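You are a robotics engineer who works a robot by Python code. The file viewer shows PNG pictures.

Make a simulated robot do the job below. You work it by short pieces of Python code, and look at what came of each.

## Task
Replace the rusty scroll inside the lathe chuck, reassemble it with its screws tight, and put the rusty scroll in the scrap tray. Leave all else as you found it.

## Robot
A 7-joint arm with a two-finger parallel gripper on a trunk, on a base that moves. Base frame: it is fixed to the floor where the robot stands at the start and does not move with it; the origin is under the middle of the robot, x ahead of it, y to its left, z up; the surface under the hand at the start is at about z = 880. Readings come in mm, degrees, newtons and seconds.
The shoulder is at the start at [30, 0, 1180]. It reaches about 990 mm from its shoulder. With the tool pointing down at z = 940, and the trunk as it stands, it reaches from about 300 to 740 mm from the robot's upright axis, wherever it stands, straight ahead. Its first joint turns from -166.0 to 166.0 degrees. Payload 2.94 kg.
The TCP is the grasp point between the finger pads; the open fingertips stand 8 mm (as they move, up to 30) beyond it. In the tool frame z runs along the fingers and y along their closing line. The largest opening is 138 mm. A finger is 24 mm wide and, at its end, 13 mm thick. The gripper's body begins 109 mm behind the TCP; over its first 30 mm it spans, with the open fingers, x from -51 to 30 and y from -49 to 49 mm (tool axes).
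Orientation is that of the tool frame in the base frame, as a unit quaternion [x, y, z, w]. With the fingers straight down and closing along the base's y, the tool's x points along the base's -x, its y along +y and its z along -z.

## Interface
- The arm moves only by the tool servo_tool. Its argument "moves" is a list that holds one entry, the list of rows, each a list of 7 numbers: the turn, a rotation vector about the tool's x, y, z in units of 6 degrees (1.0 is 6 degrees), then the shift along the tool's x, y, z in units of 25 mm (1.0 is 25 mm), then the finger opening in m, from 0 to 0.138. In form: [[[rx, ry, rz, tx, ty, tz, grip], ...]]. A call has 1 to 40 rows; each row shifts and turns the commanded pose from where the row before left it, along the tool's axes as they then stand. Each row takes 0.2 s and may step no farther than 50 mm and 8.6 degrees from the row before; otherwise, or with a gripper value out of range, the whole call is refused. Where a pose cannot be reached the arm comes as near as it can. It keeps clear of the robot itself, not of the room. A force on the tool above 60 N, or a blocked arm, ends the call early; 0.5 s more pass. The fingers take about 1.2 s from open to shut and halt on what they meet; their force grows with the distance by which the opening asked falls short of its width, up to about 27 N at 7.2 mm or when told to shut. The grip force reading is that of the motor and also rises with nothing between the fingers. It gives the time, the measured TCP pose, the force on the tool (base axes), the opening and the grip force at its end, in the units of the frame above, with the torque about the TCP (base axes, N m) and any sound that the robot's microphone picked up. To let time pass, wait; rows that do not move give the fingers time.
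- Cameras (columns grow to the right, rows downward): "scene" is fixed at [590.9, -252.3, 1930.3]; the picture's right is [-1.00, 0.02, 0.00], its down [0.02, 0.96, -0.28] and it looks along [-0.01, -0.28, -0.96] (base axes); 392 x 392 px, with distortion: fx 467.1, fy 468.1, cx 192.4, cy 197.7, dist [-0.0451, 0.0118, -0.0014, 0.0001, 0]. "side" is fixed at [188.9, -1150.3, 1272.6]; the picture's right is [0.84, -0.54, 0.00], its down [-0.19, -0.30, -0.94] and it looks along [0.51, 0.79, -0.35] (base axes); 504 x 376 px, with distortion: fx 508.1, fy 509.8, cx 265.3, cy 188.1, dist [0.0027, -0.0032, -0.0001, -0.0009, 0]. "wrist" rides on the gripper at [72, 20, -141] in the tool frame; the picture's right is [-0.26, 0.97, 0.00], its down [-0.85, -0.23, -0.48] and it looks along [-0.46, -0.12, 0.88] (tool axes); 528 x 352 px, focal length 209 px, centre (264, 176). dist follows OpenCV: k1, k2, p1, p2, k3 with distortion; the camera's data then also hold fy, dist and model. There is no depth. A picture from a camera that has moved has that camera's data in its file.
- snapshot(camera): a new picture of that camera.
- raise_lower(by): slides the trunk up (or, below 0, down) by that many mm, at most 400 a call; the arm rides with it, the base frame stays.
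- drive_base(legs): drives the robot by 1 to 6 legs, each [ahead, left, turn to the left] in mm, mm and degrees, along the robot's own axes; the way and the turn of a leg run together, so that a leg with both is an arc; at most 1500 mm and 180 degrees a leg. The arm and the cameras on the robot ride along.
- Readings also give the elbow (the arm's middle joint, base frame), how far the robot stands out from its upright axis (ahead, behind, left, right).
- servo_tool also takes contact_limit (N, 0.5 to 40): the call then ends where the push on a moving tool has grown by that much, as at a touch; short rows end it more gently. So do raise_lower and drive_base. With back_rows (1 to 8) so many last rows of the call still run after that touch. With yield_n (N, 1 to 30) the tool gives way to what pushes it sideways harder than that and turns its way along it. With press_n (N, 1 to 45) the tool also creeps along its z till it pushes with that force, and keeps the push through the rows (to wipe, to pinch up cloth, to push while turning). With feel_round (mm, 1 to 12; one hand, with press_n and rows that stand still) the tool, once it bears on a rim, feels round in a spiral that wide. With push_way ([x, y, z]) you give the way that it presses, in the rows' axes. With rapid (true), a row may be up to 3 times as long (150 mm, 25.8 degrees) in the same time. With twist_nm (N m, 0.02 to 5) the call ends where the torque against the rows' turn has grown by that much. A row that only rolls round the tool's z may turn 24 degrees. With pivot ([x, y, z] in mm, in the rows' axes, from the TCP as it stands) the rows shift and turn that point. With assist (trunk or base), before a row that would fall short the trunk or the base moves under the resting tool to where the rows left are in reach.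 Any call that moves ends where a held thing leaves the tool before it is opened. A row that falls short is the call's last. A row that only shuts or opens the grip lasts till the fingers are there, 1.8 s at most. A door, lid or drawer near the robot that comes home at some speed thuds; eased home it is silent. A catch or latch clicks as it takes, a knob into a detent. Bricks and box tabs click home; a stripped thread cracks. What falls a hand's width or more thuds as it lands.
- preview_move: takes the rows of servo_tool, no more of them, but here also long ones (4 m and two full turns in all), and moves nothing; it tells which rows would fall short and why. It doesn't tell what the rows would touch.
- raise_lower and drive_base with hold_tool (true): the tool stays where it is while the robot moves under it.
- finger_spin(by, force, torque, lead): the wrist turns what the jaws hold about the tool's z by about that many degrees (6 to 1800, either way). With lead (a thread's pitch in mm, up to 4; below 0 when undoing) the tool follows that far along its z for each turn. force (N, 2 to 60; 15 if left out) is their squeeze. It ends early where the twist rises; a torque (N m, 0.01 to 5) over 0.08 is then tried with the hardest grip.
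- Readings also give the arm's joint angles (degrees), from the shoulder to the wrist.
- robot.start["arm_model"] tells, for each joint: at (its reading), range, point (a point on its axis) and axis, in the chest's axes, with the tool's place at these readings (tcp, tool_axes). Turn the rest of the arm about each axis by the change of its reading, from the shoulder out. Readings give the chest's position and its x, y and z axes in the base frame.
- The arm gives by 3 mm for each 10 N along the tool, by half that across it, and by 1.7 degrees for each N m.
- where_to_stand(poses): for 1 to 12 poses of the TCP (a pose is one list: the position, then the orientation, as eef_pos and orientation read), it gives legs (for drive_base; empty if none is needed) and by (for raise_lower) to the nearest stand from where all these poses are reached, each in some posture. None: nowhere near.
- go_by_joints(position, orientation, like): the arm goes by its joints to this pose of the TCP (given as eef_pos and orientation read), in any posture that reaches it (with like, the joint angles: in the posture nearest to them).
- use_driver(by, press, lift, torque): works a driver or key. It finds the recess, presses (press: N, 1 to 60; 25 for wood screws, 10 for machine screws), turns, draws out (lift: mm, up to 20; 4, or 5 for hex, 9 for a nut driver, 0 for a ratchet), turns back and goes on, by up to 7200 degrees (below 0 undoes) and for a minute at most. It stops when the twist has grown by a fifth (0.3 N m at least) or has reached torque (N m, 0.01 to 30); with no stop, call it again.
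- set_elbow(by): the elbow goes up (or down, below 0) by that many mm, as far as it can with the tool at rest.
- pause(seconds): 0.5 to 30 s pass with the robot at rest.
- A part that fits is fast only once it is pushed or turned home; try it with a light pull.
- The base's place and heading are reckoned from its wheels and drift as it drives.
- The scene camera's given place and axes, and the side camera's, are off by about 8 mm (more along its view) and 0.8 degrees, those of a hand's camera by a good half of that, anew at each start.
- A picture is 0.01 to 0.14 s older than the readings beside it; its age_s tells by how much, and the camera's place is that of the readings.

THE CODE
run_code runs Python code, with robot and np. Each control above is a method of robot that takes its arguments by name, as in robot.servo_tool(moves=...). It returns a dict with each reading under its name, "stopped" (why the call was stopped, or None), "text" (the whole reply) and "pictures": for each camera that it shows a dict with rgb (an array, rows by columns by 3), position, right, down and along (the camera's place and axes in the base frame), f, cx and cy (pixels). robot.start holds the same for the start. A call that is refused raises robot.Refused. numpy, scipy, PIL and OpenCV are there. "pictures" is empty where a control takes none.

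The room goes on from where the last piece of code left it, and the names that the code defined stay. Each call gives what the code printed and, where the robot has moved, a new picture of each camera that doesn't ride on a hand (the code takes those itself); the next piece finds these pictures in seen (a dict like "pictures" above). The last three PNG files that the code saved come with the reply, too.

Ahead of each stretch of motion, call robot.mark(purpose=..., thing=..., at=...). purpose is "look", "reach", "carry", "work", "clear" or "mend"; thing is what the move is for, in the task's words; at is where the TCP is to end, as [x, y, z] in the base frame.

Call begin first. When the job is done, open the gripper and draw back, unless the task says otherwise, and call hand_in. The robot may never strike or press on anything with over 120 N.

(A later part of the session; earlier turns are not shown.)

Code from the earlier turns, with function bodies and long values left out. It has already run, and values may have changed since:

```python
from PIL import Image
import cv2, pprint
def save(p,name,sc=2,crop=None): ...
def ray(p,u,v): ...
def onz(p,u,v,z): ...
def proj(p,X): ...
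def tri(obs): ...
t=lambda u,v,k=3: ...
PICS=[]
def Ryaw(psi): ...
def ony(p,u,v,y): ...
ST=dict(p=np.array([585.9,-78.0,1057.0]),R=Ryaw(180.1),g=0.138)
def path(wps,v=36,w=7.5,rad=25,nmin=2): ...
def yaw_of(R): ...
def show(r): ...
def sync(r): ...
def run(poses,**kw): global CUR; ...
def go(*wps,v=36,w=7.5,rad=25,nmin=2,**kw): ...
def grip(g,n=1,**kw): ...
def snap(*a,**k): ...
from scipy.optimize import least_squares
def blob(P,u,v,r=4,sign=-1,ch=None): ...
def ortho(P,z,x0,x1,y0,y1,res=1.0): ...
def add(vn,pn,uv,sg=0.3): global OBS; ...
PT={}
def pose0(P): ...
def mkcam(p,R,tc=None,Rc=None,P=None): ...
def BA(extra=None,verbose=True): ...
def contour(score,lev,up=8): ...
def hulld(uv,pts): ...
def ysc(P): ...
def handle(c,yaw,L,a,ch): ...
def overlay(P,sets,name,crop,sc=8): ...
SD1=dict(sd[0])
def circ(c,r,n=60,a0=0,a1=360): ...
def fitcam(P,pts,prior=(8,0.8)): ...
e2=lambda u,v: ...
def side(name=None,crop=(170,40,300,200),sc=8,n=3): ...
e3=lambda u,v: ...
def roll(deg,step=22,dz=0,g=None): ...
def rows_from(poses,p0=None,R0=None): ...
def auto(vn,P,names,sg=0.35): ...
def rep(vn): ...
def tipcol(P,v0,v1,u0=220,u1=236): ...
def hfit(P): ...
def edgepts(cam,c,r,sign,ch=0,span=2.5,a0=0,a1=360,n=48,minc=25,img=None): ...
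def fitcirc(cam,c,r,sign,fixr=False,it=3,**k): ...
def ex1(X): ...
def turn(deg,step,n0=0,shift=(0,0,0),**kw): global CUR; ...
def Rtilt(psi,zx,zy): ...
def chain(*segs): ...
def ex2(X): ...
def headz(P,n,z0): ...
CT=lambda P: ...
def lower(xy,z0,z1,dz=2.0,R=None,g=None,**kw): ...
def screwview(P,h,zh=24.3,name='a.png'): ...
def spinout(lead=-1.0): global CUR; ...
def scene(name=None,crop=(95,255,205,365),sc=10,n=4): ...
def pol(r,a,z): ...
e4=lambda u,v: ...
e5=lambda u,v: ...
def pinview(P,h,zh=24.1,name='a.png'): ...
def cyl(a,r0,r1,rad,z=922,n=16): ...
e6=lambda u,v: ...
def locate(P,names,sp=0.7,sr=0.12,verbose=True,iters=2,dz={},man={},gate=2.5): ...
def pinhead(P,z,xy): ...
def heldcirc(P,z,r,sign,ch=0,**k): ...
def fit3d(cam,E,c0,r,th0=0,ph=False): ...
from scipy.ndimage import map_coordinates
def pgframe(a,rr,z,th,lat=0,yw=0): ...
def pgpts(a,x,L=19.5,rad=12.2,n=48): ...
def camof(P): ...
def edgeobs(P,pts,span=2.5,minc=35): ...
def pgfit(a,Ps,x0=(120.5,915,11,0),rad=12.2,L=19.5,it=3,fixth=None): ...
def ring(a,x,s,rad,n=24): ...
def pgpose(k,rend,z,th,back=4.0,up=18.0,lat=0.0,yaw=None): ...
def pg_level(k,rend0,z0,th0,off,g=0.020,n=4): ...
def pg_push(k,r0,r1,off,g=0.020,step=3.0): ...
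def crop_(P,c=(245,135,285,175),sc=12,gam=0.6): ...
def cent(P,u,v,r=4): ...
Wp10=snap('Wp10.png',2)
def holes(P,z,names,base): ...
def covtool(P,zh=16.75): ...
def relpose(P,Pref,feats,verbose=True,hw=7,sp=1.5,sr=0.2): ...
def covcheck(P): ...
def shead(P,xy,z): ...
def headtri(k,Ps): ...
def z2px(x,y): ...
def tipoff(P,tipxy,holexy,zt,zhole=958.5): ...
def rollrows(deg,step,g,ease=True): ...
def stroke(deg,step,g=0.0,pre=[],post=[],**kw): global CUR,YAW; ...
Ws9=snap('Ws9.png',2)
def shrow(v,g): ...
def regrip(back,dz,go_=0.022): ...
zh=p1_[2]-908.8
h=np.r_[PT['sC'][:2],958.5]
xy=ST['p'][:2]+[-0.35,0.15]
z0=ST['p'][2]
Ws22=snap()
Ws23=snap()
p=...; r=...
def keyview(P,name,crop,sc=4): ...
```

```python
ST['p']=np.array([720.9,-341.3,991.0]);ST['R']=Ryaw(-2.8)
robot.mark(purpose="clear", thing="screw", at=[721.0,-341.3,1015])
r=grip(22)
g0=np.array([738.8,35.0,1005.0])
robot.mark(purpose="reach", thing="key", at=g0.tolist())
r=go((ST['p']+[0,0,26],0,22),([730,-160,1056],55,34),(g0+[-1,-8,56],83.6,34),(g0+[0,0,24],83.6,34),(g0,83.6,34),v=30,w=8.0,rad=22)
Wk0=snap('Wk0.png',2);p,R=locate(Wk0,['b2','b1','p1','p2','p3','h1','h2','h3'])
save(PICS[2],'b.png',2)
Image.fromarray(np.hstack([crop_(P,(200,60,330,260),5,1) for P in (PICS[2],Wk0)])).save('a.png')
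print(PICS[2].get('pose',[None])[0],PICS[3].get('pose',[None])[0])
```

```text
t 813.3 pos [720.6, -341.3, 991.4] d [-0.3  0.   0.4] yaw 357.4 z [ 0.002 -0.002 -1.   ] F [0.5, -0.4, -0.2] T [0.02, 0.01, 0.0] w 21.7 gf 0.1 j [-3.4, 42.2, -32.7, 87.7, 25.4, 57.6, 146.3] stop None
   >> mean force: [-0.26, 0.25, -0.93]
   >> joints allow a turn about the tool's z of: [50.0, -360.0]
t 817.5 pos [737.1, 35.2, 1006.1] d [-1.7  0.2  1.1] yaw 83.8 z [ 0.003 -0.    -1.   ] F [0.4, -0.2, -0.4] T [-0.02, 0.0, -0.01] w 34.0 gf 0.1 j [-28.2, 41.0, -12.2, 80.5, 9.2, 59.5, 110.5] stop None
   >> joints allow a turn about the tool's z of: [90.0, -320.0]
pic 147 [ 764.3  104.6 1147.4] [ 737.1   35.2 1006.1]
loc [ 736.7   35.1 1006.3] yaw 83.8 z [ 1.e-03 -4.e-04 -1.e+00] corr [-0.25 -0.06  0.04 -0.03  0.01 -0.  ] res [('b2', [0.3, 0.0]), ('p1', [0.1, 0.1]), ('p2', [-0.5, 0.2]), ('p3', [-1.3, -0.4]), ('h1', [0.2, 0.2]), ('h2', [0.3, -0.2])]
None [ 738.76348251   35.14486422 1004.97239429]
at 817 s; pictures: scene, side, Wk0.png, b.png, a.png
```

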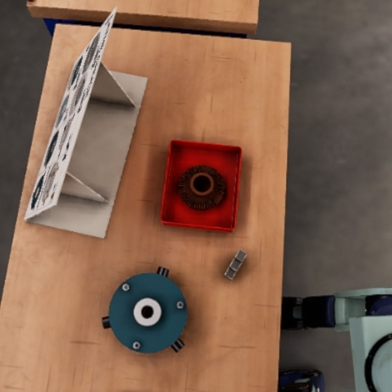

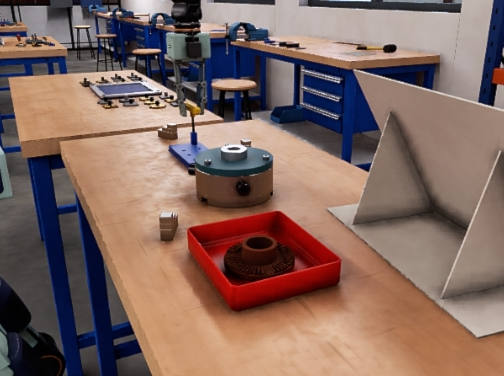

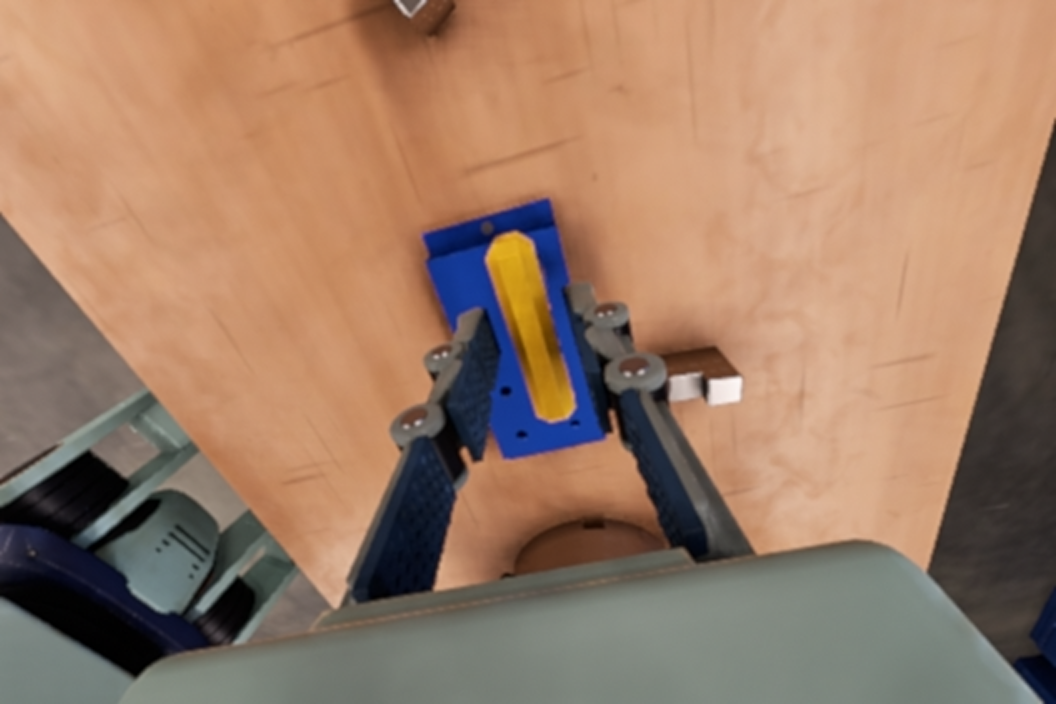

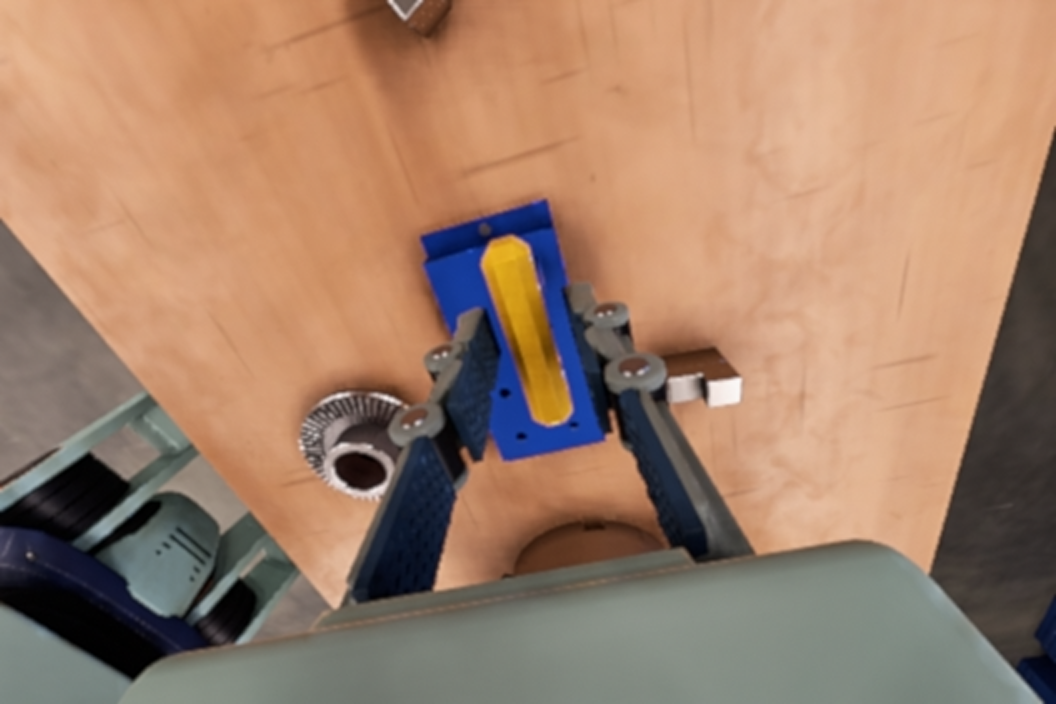

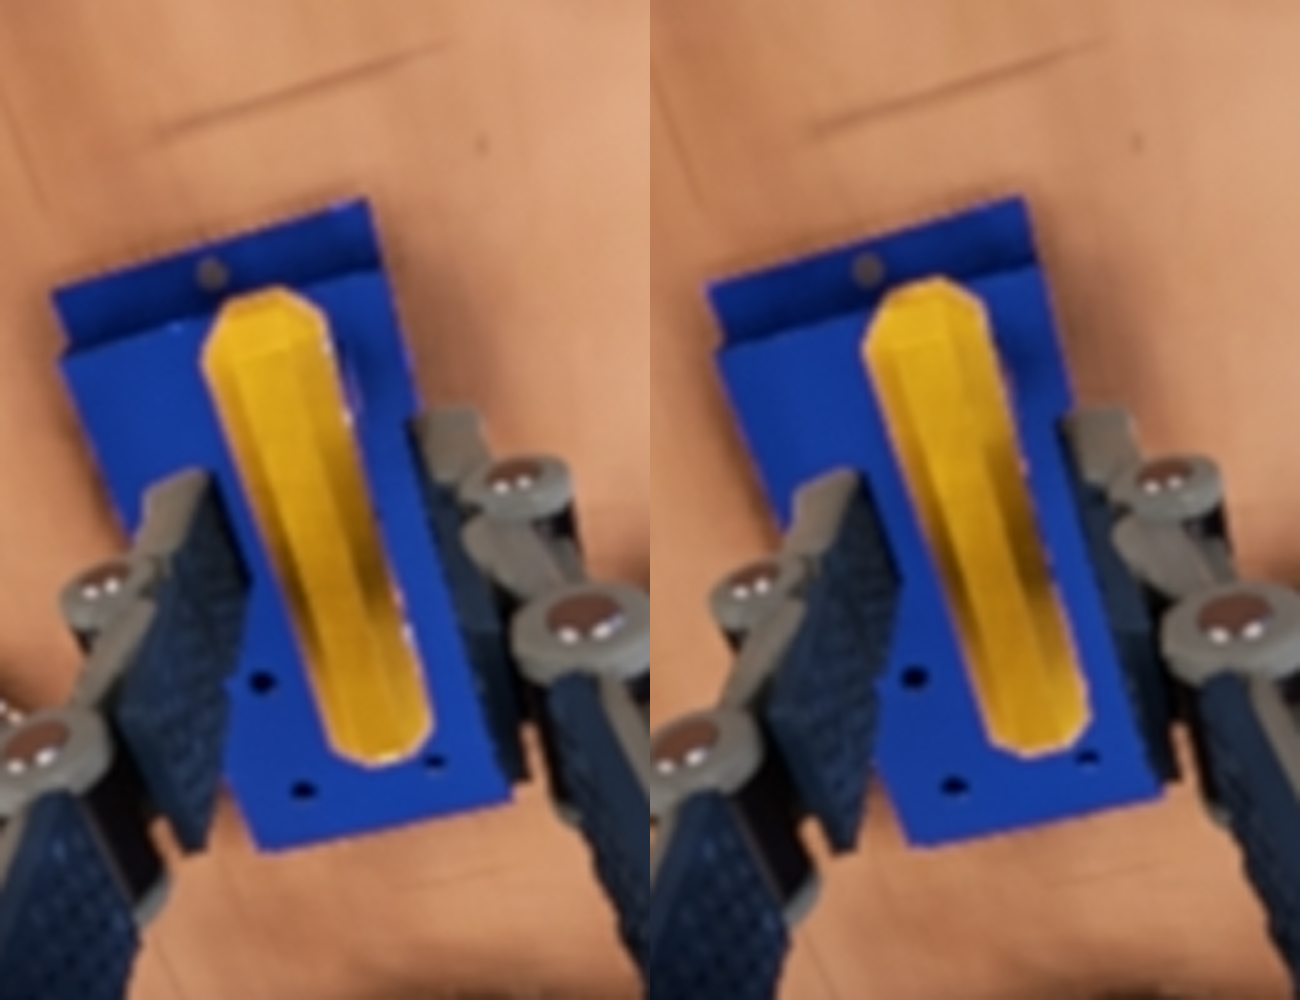

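```python
ST['p']=ST['p']+0.85*(p-ST['p'])
g0=np.array([738.8,35.3,1005.0])
r=run([(g0,Ryaw(83.6),0.028),(g0,Ryaw(83.6),0.023),(g0,Ryaw(83.6),0.0)])
Wk1=snap();p,R=locate(Wk1,['b2','b1','p1','p2','p3','h1','h2','h3'])
Image.fromarray(np.hstack([crop_(P,(225,105,305,225),8,1) for P in (PICS[3],Wk1)])).save('a.png')
def shiftof(P,Q,u,v,hw=8):
    f=lambda X:cv2.GaussianBlur((X['rgb'][:,:,0].astype(np.float32)-X['rgb'][:,:,2]),(0,0),0.7)
    a,b=f(P),f(Q);yy,xx=np.mgrid[v-hw:v+hw+1,u-hw:u+hw+1];T=a[yy,xx];T=(T-T.mean())/T.std()
    def g(d):
        I=map_coordinates(b,[yy+d[1],xx+d[0]],order=1);return ((I-I.mean())/I.std()-T).ravel()
    return least_squares(g,[0.01,0.01],method='lm').x
print(shiftof(PICS[3],Wk1,253,122),shiftof(PICS[3],Wk1,276,208,6))
```

```text
t 818.5 pos [739.3, 36.5, 1006.0] d [0.5 1.2 1. ] yaw 83.8 z [ 0.003 -0.    -1.   ] F [-0.7, 0.5, -0.4] T [0.01, -0.01, -0.02] w 18.0 gf 26.5 j [-28.1, 41.4, -12.2, 80.0, 9.2, 59.5, 110.5] stop None
   >> mean force: [-0.35, 0.09, -0.07]
   >> joints allow a turn about the tool's z of: [90.0, -320.0]
pic 148 [ 767.4  104.2 1145.8] [ 739.3   36.5 1006. ]
loc [ 738.5   36.4 1005.4] yaw 83.8 z [ 9.e-04  2.e-04 -1.e+00] corr [-1.2   0.82 -0.02  0.05  0.08  0.  ] res [('p1', [-0.2, -1.1]), ('p3', [0.3, -0.6]), ('h1', [0.1, 0.6]), ('h3', [-1.6, 0.6])]
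[ 0.04173834 -1.011079  ] [-0.3194709  -0.89268394]
at 819 s; pictures: scene, side, a.png
```

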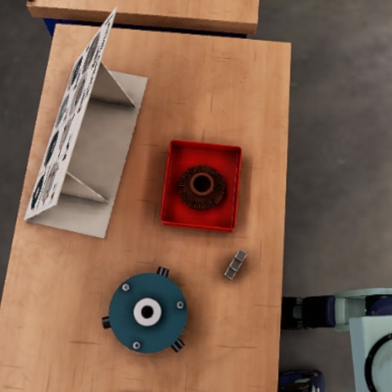

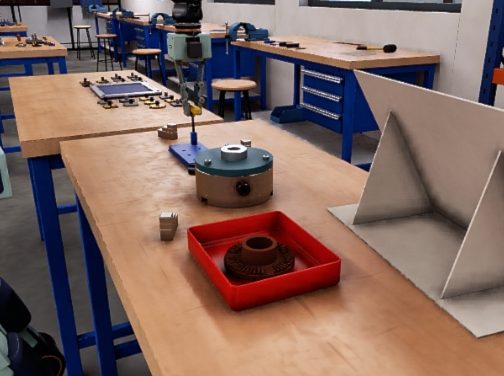

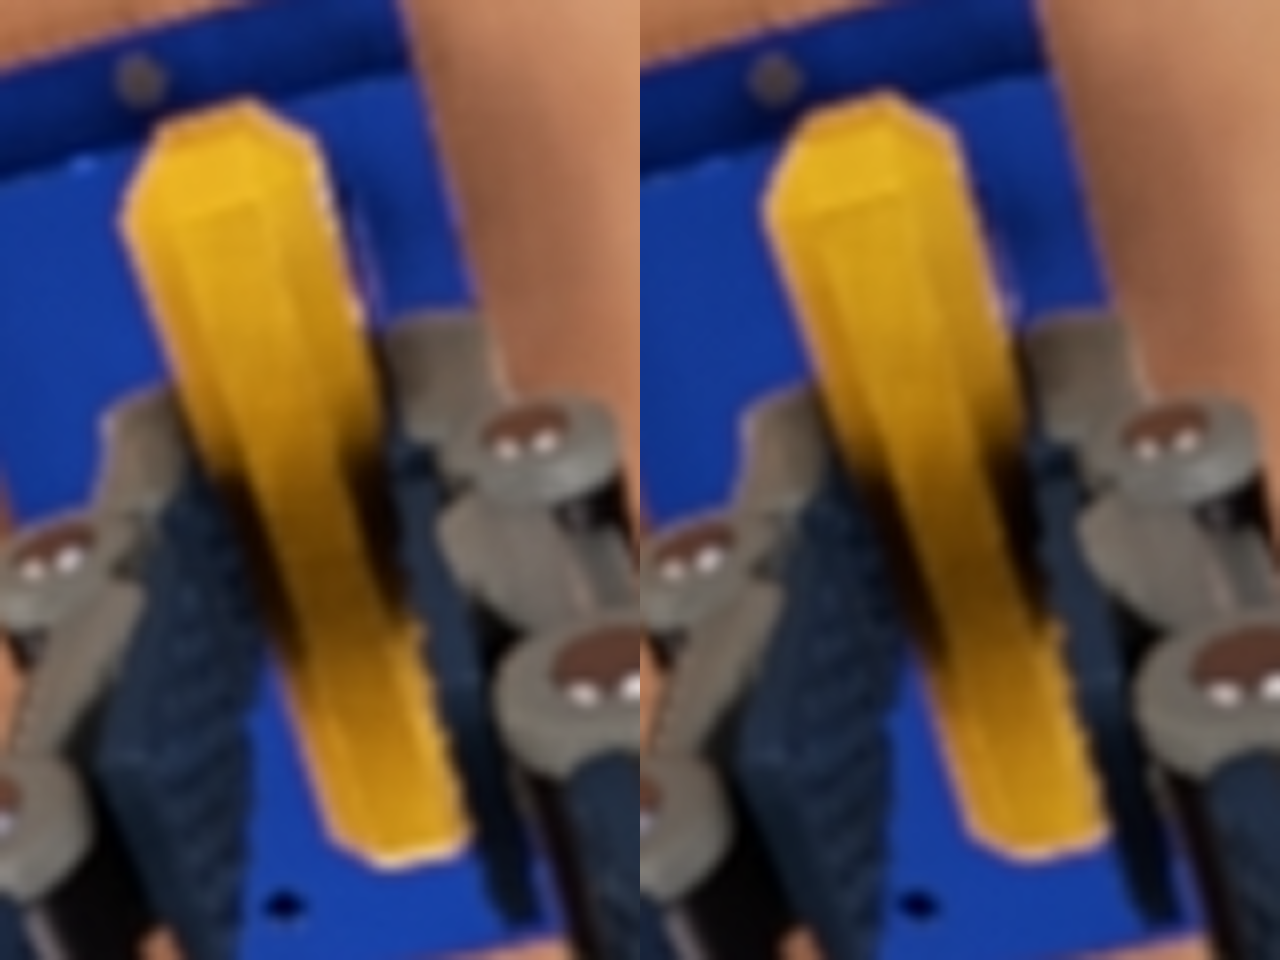

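```python
ST['p']=ST['p']+0.5*(p-ST['p']);g1=ST['p'].copy()
h=PT['sC']
robot.mark(purpose="carry", thing="key", at=[*h[:2].round(1),1085.0])
ps=chain(lambda:path([(g1+[0,0,58],None,0)],v=22,nmin=2)[:-1],lambda:path([(g1+[0,-25,112],105,0),([726,-160,1122],225,0),([h[0],h[1]+10,1116],350,0),([h[0]-0.5,h[1]-0.5,1093.5],355,0)],v=26,w=8.5,rad=28));print(len(ps))
r=run(ps[:40]) if len(ps)<=40 else None
if r is None:
    r=run(ps[:4]);r=run(ps[4:])
Wk2=snap('Wk2.png',2);p,R=locate(Wk2,['hub','sB','sA','b1','p1','p2','h1','h2'],dz={'sA':0.8,'sB':0.8})
S=side(n=6)
overlay(S,[proj(S,np.array([p+R@[0,0,z] for z in np.linspace(40,124,15)])),proj(S,h+[0,0,0.8])],'b.png',(245,105,285,165),16)
overlay(Wk2,[proj(CT(Wk2),circ([0,0,124],3.2,12)),proj(Wk2['cam'],circ(h+[0,0,.8],6.5,20))],'a.png',(245,110,285,150),24)
```

```text
38
t 826.6 pos [722.6, -342.6, 1092.3] d [ 1.9 -0.7 -1.2] yaw 355.0 z [ 0.002  0.004 -1.   ] F [0.3, -0.9, -0.6] T [-0.02, 0.02, -0.01] w 18.0 gf 26.9 j [49.9, 40.6, 50.2, 80.6, -31.2, 73.2, -172.6] stop None
   >> joints allow a turn about the tool's z of: [360.0, -10.0]
pic 149 [ 792.1 -369.5 1232.2] [ 722.6 -342.6 1092.3]
loc [ 722.6 -343.  1092.1] yaw 355.0 z [ 0.0027  0.0046 -1.    ] corr [ 0.11 -0.27  0.39  0.06 -0.02 -0.02] res [('hub', [1.0, 0.2]), ('sB', [-0.3, -0.2]), ('sA', [0.1, -0.1]), ('p1', [-0.2, -0.1]), ('p2', [0.0, 0.2]), ('h1', [0.1, 0.1]), ('h2', [-0.2, -0.1])]
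at 827 s; pictures: scene, side, Wk2.png, b.png, a.png
```

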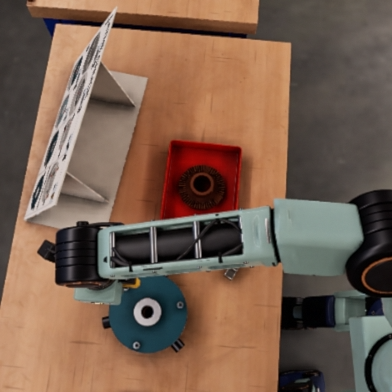

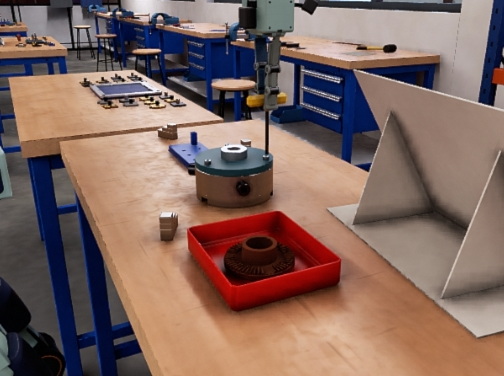

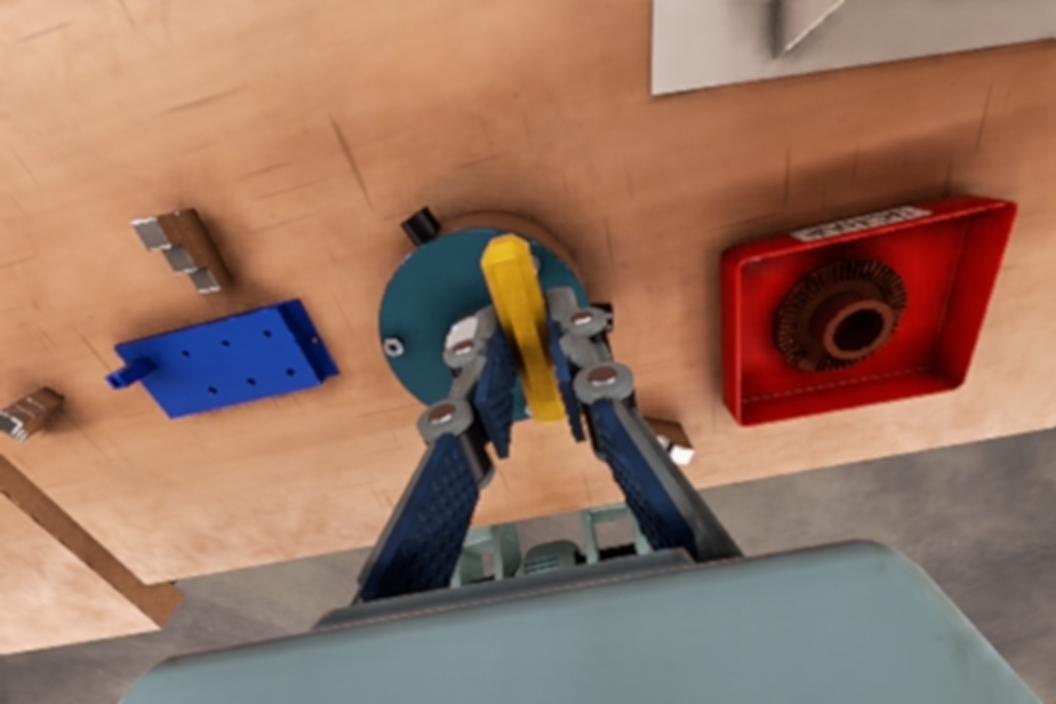

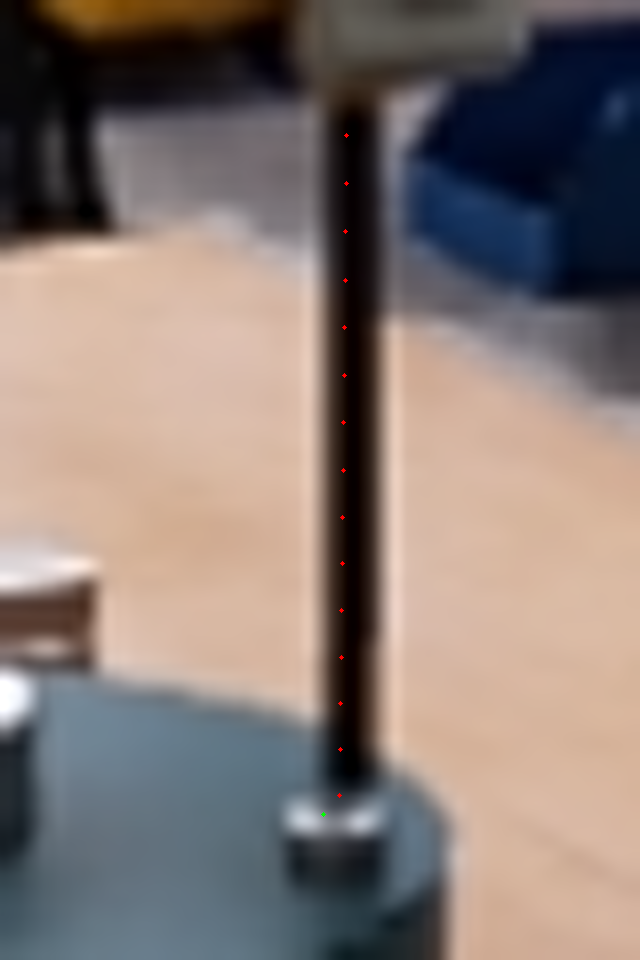

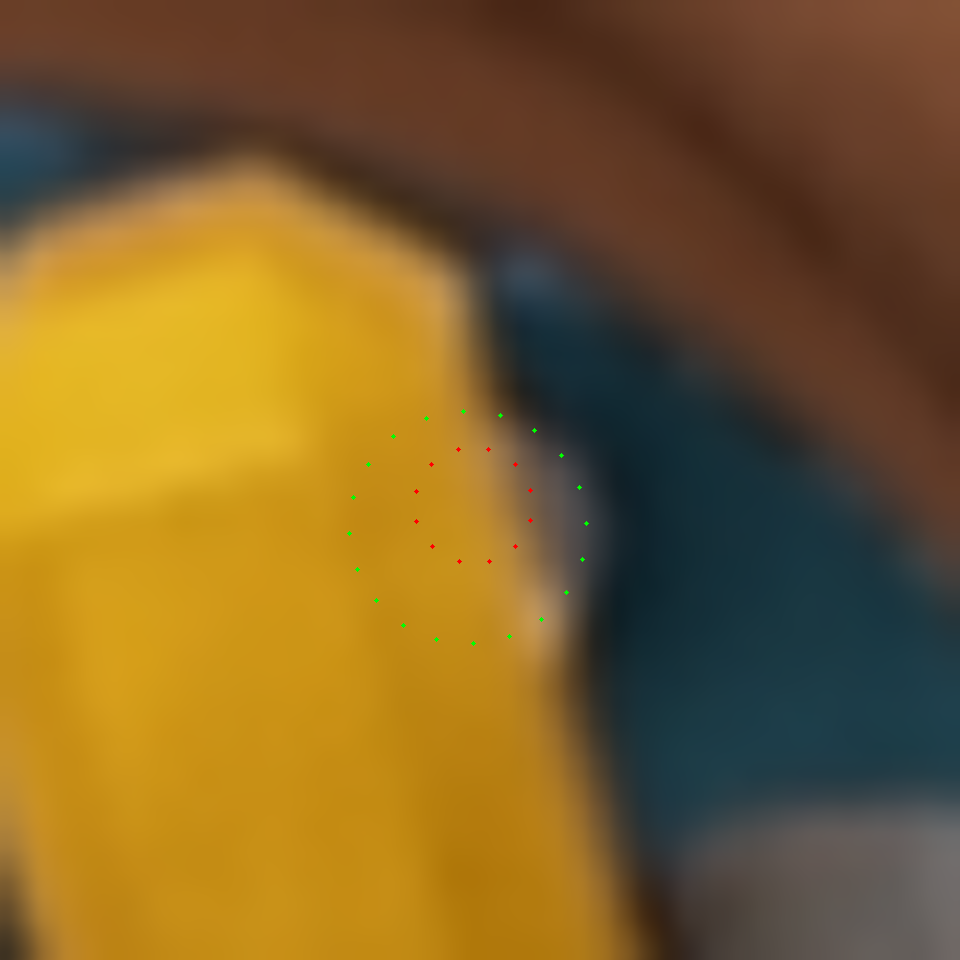

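```python
def shaftx(S,v0,v1,u0):
    im=S['rgb'][:,:,0].astype(float);o=[]
    for v in range(v0,v1):
        w=im[v,u0-5:u0+6];bg=np.linspace(w[0],w[-1],11);d=np.clip((bg-w)/bg,0,None);d[d<0.2]=0;o.append((d*np.arange(u0-5,u0+6)).sum()/d.sum())
    return np.polyfit(np.arange(v0,v1),o,1)
tip=p+R@[0,0,124];d=h-tip;print(d)
t1=ST['p']+np.array([0.85*d[0],0.85*d[1],-1.2])
r=run([(t1+[0,0,0.5],Ryaw(355),0.0),(t1,Ryaw(355),0.0)])
Wk3=snap();p,R=locate(Wk3,['sB','sA','b1','p1','p2','p3','h1','h2','h3'],dz={'sA':0.8,'sB':0.8})
tip=p+R@[0,0,124];print('tip',tip,h-tip)
S=side(n=6)
overlay(S,[proj(S,np.array([p+R@[0,0,z] for z in np.linspace(40,124,15)])),proj(S,h+[0,0,0.8])],'b.png',(250,135,280,165),30)
```

```text
[-1.80034565  0.99090752 -3.3858075 ]
t 827.1 pos [719.8, -342.5, 1091.7] d [ 0.7 -1.4 -0.6] yaw 354.8 z [ 0.002  0.004 -1.   ] F [-0.3, -0.1, -0.2] T [0.03, -0.02, 0.0] w 18.0 gf 26.6 j [50.1, 40.3, 50.2, 81.1, -31.1, 72.9, -172.4] stop None
   >> joints allow a turn about the tool's z of: [360.0, -10.0]
pic 150 [ 790.7 -368.4 1232.4] [ 719.8 -342.5 1091.7]
loc [ 720.6 -342.1 1091.5] yaw 354.9 z [ 0.0025  0.0045 -1.    ] corr [ 0.06 -0.19  0.04  0.01  0.03  0.01] res [('sB', [-0.0, -0.5]), ('sA', [0.1, 0.1]), ('b1', [-0.3, 0.8]), ('p1', [0.1, -0.2]), ('p2', [0.0, -0.1]), ('p3', [-0.1, 0.0]), ('h1', [0.2, 0.2]), ('h2', [-0.0, -0.1]), ('h3', [-0.0, -0.0])]
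tip [ 720.86498028 -341.57056309  967.55067217] [ 0.3039063   0.15879172 -2.83438164]
at 827 s; pictures: scene, side, b.png
```

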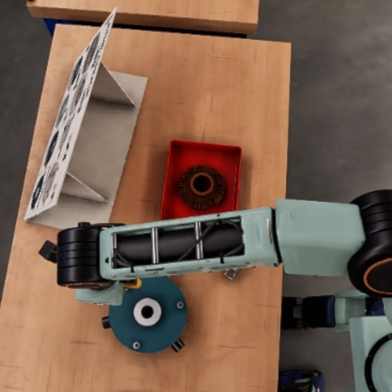

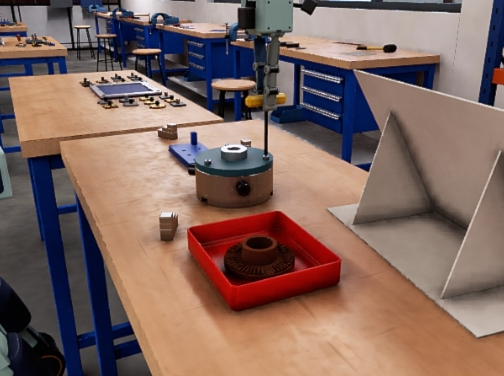

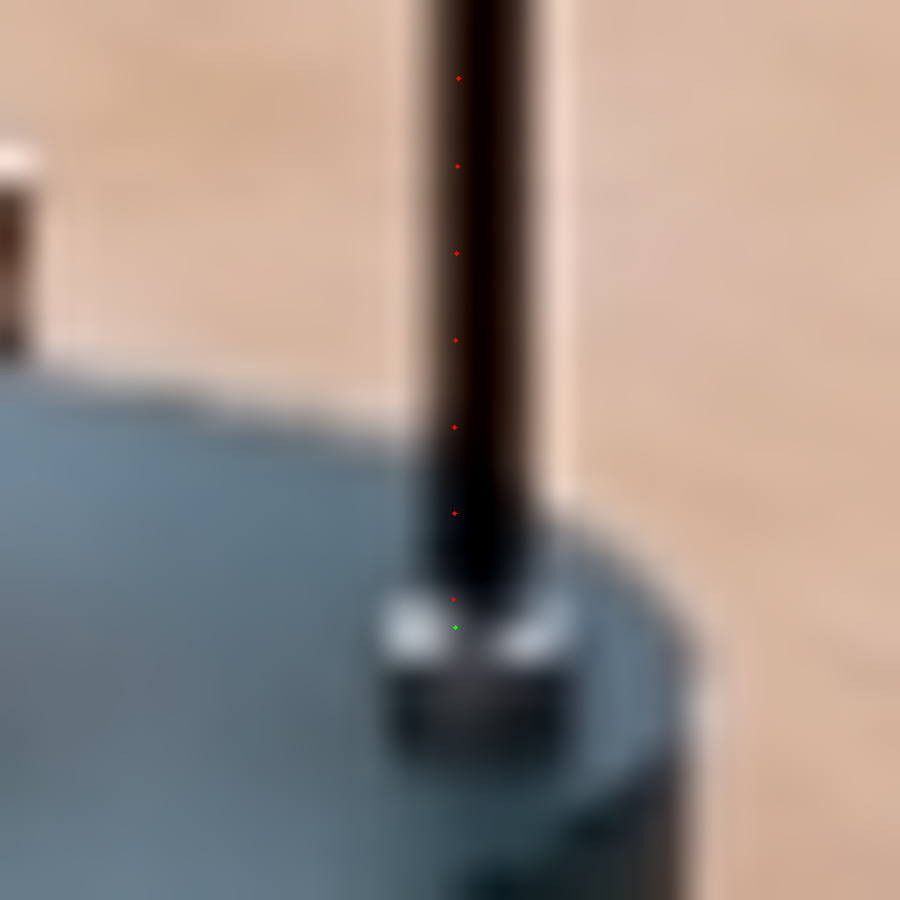

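```python
YAW=355.0;ST['p']=p.copy();ST['R']=Ryaw(355)
robot.mark(purpose="work", thing="screw", at=[*h[:2].round(1),1084.0])
r=stroke(69,3,0.0,pre=[shrow([0.2,0.1,-1.2],0.0),[0,0,0,0,0,0,0.0]],press_n=7,twist_nm=0.12)
Wk4=snap();p,R=locate(Wk4,['sB','sA','b1','p1','p2','p3','h1','h2','h3'],dz={'sA':0.8,'sB':0.8})
tip=p+R@[0,0,124];print('tip',tip,h-tip)
S=side('b.png',(250,135,280,165),30,n=6)
```

```text
t 830.8 pos [720.1, -341.2, 1085.0] d [-0.5  0.9 -6.5] yaw 320.6 z [ 0.004 -0.001 -1.   ] F [-0.4, 0.1, 0.7] T [0.02, -0.01, 0.0] w 18.0 gf 26.6 j [45.9, 37.7, 42.2, 82.2, -26.0, 69.8, -141.3] stop stopped in row 16: the torque grew by the amount asked; the commanded pose is now the measured one
   >> joints allow a turn about the tool's z of: [360.0, -50.0]
   >> stopped in row 16: the torque grew by the amount asked; the commanded pose is now the measured one
   YAW 320.6
pic 151 [ 762.  -402.8 1225.3] [ 720.1 -341.2 1085. ]
loc [ 720.  -341.7 1084.4] yaw 320.6 z [ 0.0058 -0.0018 -1.    ] corr [ 0.09 -0.13 -0.04 -0.01 -0.02  0.  ] res [('b1', [-0.3, -0.7]), ('p1', [-0.1, 0.0]), ('p2', [0.2, 0.3]), ('p3', [-0.2, 0.0]), ('h1', [0.5, 0.1]), ('h2', [-0.1, 0.1]), ('h3', [-0.0, -0.1])]
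tip [ 720.76205686 -341.89509374  960.4475365 ] [0.40682972 0.48332236 4.26875402]
at 831 s; pictures: scene, side, b.png
```

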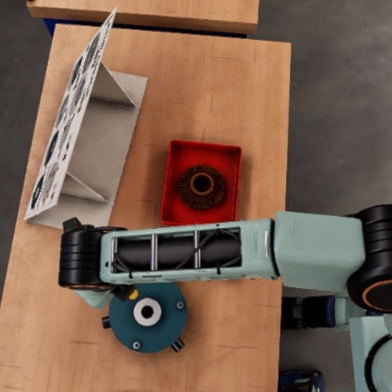

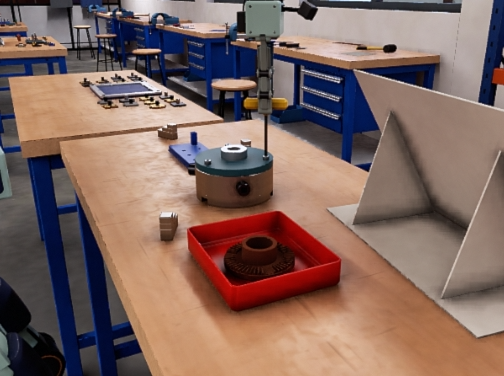

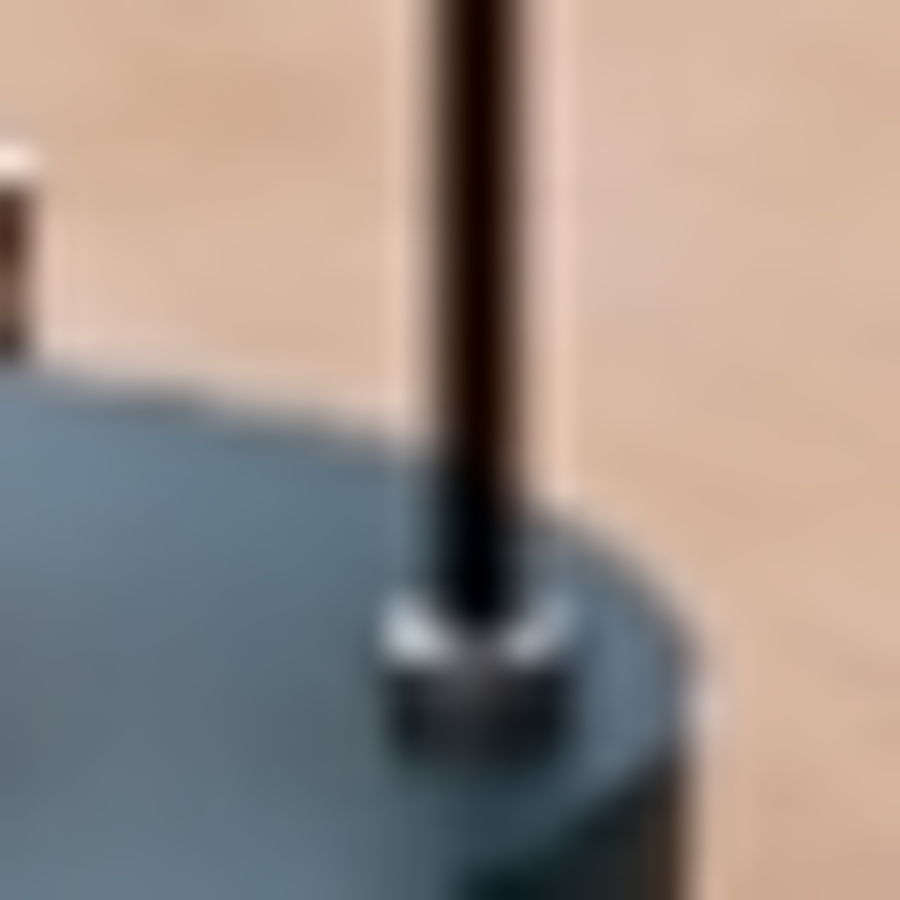

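```python
y0=YAW
r=stroke(90,3,0.0,pre=[[0,0,0,0,0,0,0.0]],press_n=6,twist_nm=0.25)
print('turned',y0-YAW)
Wk5=snap();p,R=locate(Wk5,['sB','sA','b1','p1','p2','p3','h1','h2','h3'],dz={'sA':0.8,'sB':0.8})
print(shiftof(Wk2,Wk5,253,122),shiftof(Wk2,Wk5,276,208,6))
```

```text
t 832.5 pos [720.2, -340.8, 1085.0] d [-0.4  1.3 -6.5] yaw 313.7 z [ 0.003 -0.003 -1.   ] F [0.7, -0.4, -0.6] T [0.01, -0.07, 0.04] w 18.0 gf 27.6 j [44.9, 37.2, 40.6, 82.3, -25.0, 69.4, -135.0] stop stopped in row 5: the torque grew by the amount asked; the commanded pose is now the measured one
   >> joints allow a turn about the tool's z of: [360.0, -60.0]
   >> stopped in row 5: the torque grew by the amount asked; the commanded pose is now the measured one
   YAW 313.7
turned 6.8923540240038506
pic 152 [ 755.7 -406.  1226.2] [ 720.2 -340.8 1085. ]
loc [ 720.5 -341.3 1084.8] yaw 313.8 z [ 0.0041 -0.0042 -1.    ] corr [-0.07 -0.55 -0.07 -0.03  0.   -0.  ] res [('sA', [0.2, -0.1]), ('p1', [0.1, -0.2]), ('p2', [0.1, -0.0]), ('p3', [-0.0, -0.0]), ('h1', [-0.1, 0.0]), ('h2', [-0.1, 0.2])]
[-0.63539546  0.3560129 ] [1.00591831 0.29049196]
at 833 s; pictures: scene, side
```

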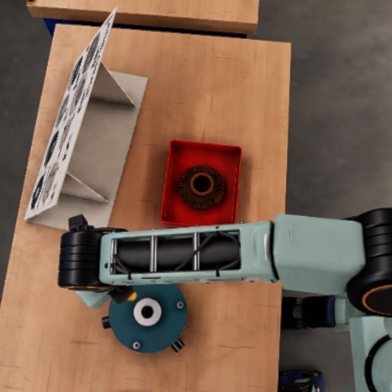

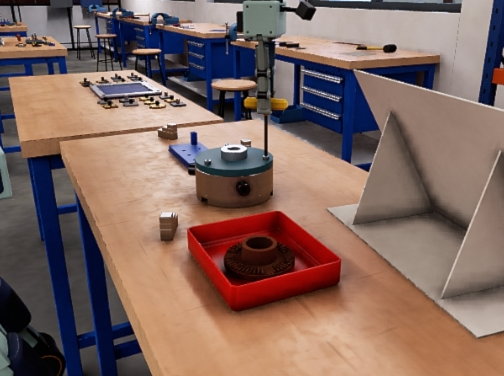

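```python
y0=YAW
r=stroke(45,1.5,0.0,pre=[[0,0,0,0,0,0,0.0]],press_n=6,twist_nm=0.45)
print('turned',y0-YAW);print(r['text'])
Wk6=snap();p,R=locate(Wk6,['sB','sA','b1','p1','p2','p3','h1','h2','h3'],dz={'sA':0.8,'sB':0.8})
print(shiftof(Wk2,Wk6,253,122),shiftof(Wk2,Wk6,276,208,6))
S=side(n=8)
Image.fromarray(np.vstack([crop_(P,(185,135,285,180),12,1) for P in (SD1,S)])).save('b.png')
```

```text
t 837.7 pos [720.3, -340.7, 1084.9] d [-0.3  1.4 -6.6] yaw 302.3 z [ 0.005 -0.003 -1.   ] F [0.0, 0.3, 0.8] T [-0.03, -0.03, 0.07] w 18.0 gf 26.6 j [43.3, 36.4, 37.9, 82.2, -23.2, 68.9, -124.7] stop stopped in row 11: the torque grew by the amount asked; the commanded pose is now the measured one
   >> joints allow a turn about the tool's z of: [350.0, -70.0]
   >> stopped in row 11: the torque grew by the amount asked; the commanded pose is now the measured one
   YAW 302.3
turned 11.480686851098142
time: 837.7
eef_pos: [720.3, -340.7, 1084.9]
orientation: [0.876, -0.483, 0.003, 0.0]
contact_force: [0.0, 0.3, 0.8]
ft_torque: [-0.03, -0.03, 0.07]
width: 18.0
grip_force: 26.6
joint angles: [43.3, 36.4, 37.9, 82.2, -23.2, 68.9, -124.7]
elbow: [382.3, -314.9, 1447.2]
joints allow a turn about the tool's z of: [350.0, -70.0]
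trunk travel left (down, up): [-398.0, 56.0]
robot x, y, heading: [163.3, -164.8, 0.1]
stands out: [610.0, 283.0, 283.0, 283.0]
chest position: [165.7, -166.5, 1177.9]
chest axes: [[1.0, 0.0013, 0.0001], [-0.0013, 1.0, 0.0], [-0.0001, 0.0, 1.0]]
stopped in row 11: the torque grew by the amount asked; the commanded pose is now the measured one
pic 153 [ 741.5 -412.6 1225.4] [ 720.3 -340.7 1084.9]
loc [ 720.6 -340.7 1084.3] yaw 302.5 z [ 0.0041 -0.0037 -1.    ] corr [ 0.18  0.41 -0.12  0.02  0.02  0.22] res [('sB', [-0.7, -0.1]), ('sA', [-0.1, -0.0]), ('b1', [-1.4, -0.7]), ('p1', [1.3, 1.5]), ('p2', [0.6, 1.1]), ('p3', [1.3, -1.0]), ('h1', [-0.4, -0.1]), ('h2', [-0.1, -0.0]), ('h3', [0.1, 0.3])]
[-0.65137647  0.33392219] [0.86818084 0.0680996 ]
at 838 s; pictures: scene, side, b.png
```

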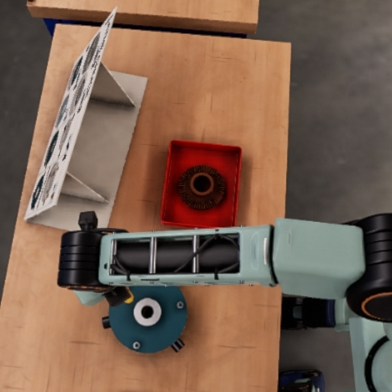

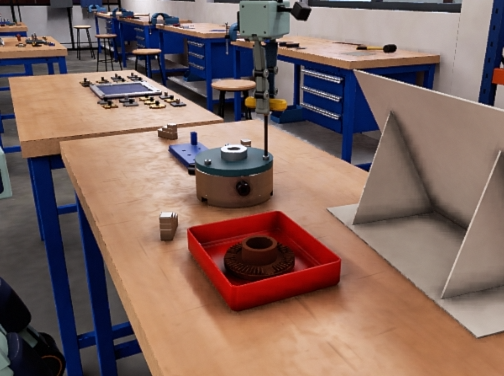

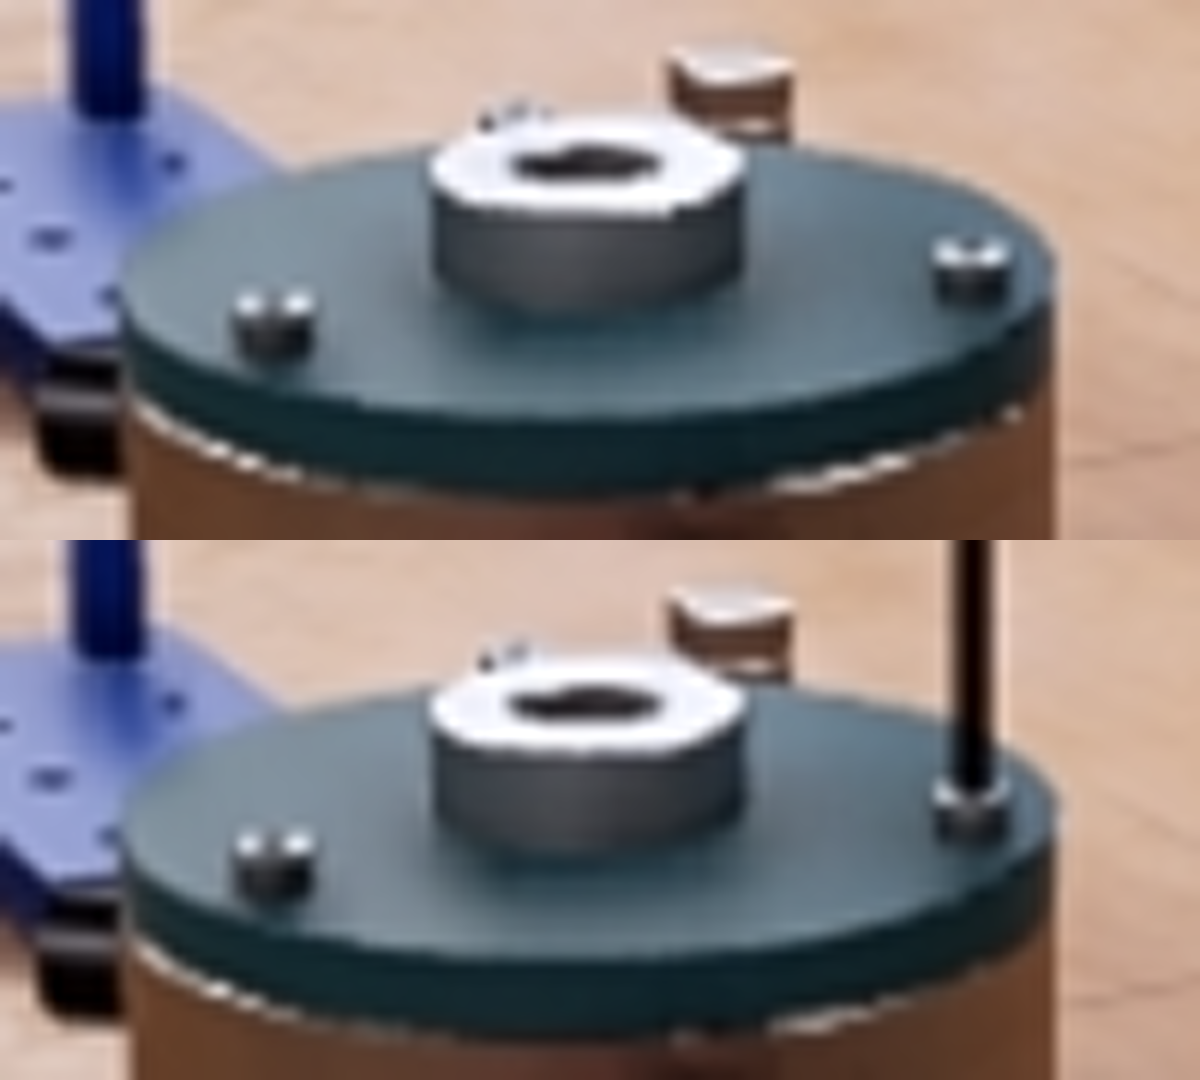

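```python
ST['p']=np.array([720.5,-340.8,1084.5]);ST['R']=Rtilt(302.4,0.004,-0.003)
h=PT['sA']
robot.mark(purpose="reach", thing="screw", at=[*h[:2].round(1),1085.0])
g1=ST['p'].copy()
ps=chain(lambda:path([(g1+[0,0,9],None,0)],v=5,nmin=2)[:-1],lambda:path([(g1+[-2,0,28],302,0),([h[0]+4,h[1]-1,1111],302,0),([h[0],h[1],1092],302,0)],v=20,rad=14));print(len(ps))
r=run(ps)
Wk7=snap('Wk7.png',2);p,R=locate(Wk7,['hub','sB','sC','b1','p1','p2','p3','h1','h2','h3'],dz={'sB':0.5})
tip=p+R@[0,0,124];print('tip',tip,h-tip)
S=side(n=6)
overlay(S,[proj(S,np.array([p+R@[0,0,z] for z in np.linspace(40,124,15)])),proj(S,h)],'b.png',(192,138,222,168),30)
```

```text
12
t 840.5 pos [610.3, -303.4, 1093.6] d [-0.2  0.6  1.6] yaw 301.7 z [ 0. -0. -1.] F [0.2, -0.1, 3.6] T [-0.01, -0.02, 0.05] w 18.0 gf 27.2 j [53.9, 17.9, 41.8, 107.5, -13.7, 59.7, -128.2] stop None
   >> joints allow a turn about the tool's z of: [310.0, -90.0]
pic 154 [ 632.  -376.9 1235. ] [ 610.3 -303.4 1093.6]
loc [ 610.2 -305.4 1093.6] yaw 301.8 z [-0.0011 -0.0014 -1.    ] corr [-0.55 -1.12 -0.18 -0.07  0.09  0.06] res [('hub', [-0.2, -0.1]), ('sB', [-0.1, 0.1]), ('sC', [0.2, -0.3]), ('p1', [0.0, -0.0]), ('p2', [0.1, -0.1]), ('p3', [-0.1, 0.0]), ('h1', [0.1, 0.1]), ('h2', [0.2, 0.0]), ('h3', [0.2, 0.0])]
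tip [ 610.08029918 -305.57513958  969.61438501] [ 0.40965852  1.53378425 -4.90925521]
at 841 s; pictures: scene, side, Wk7.png, b.png
```

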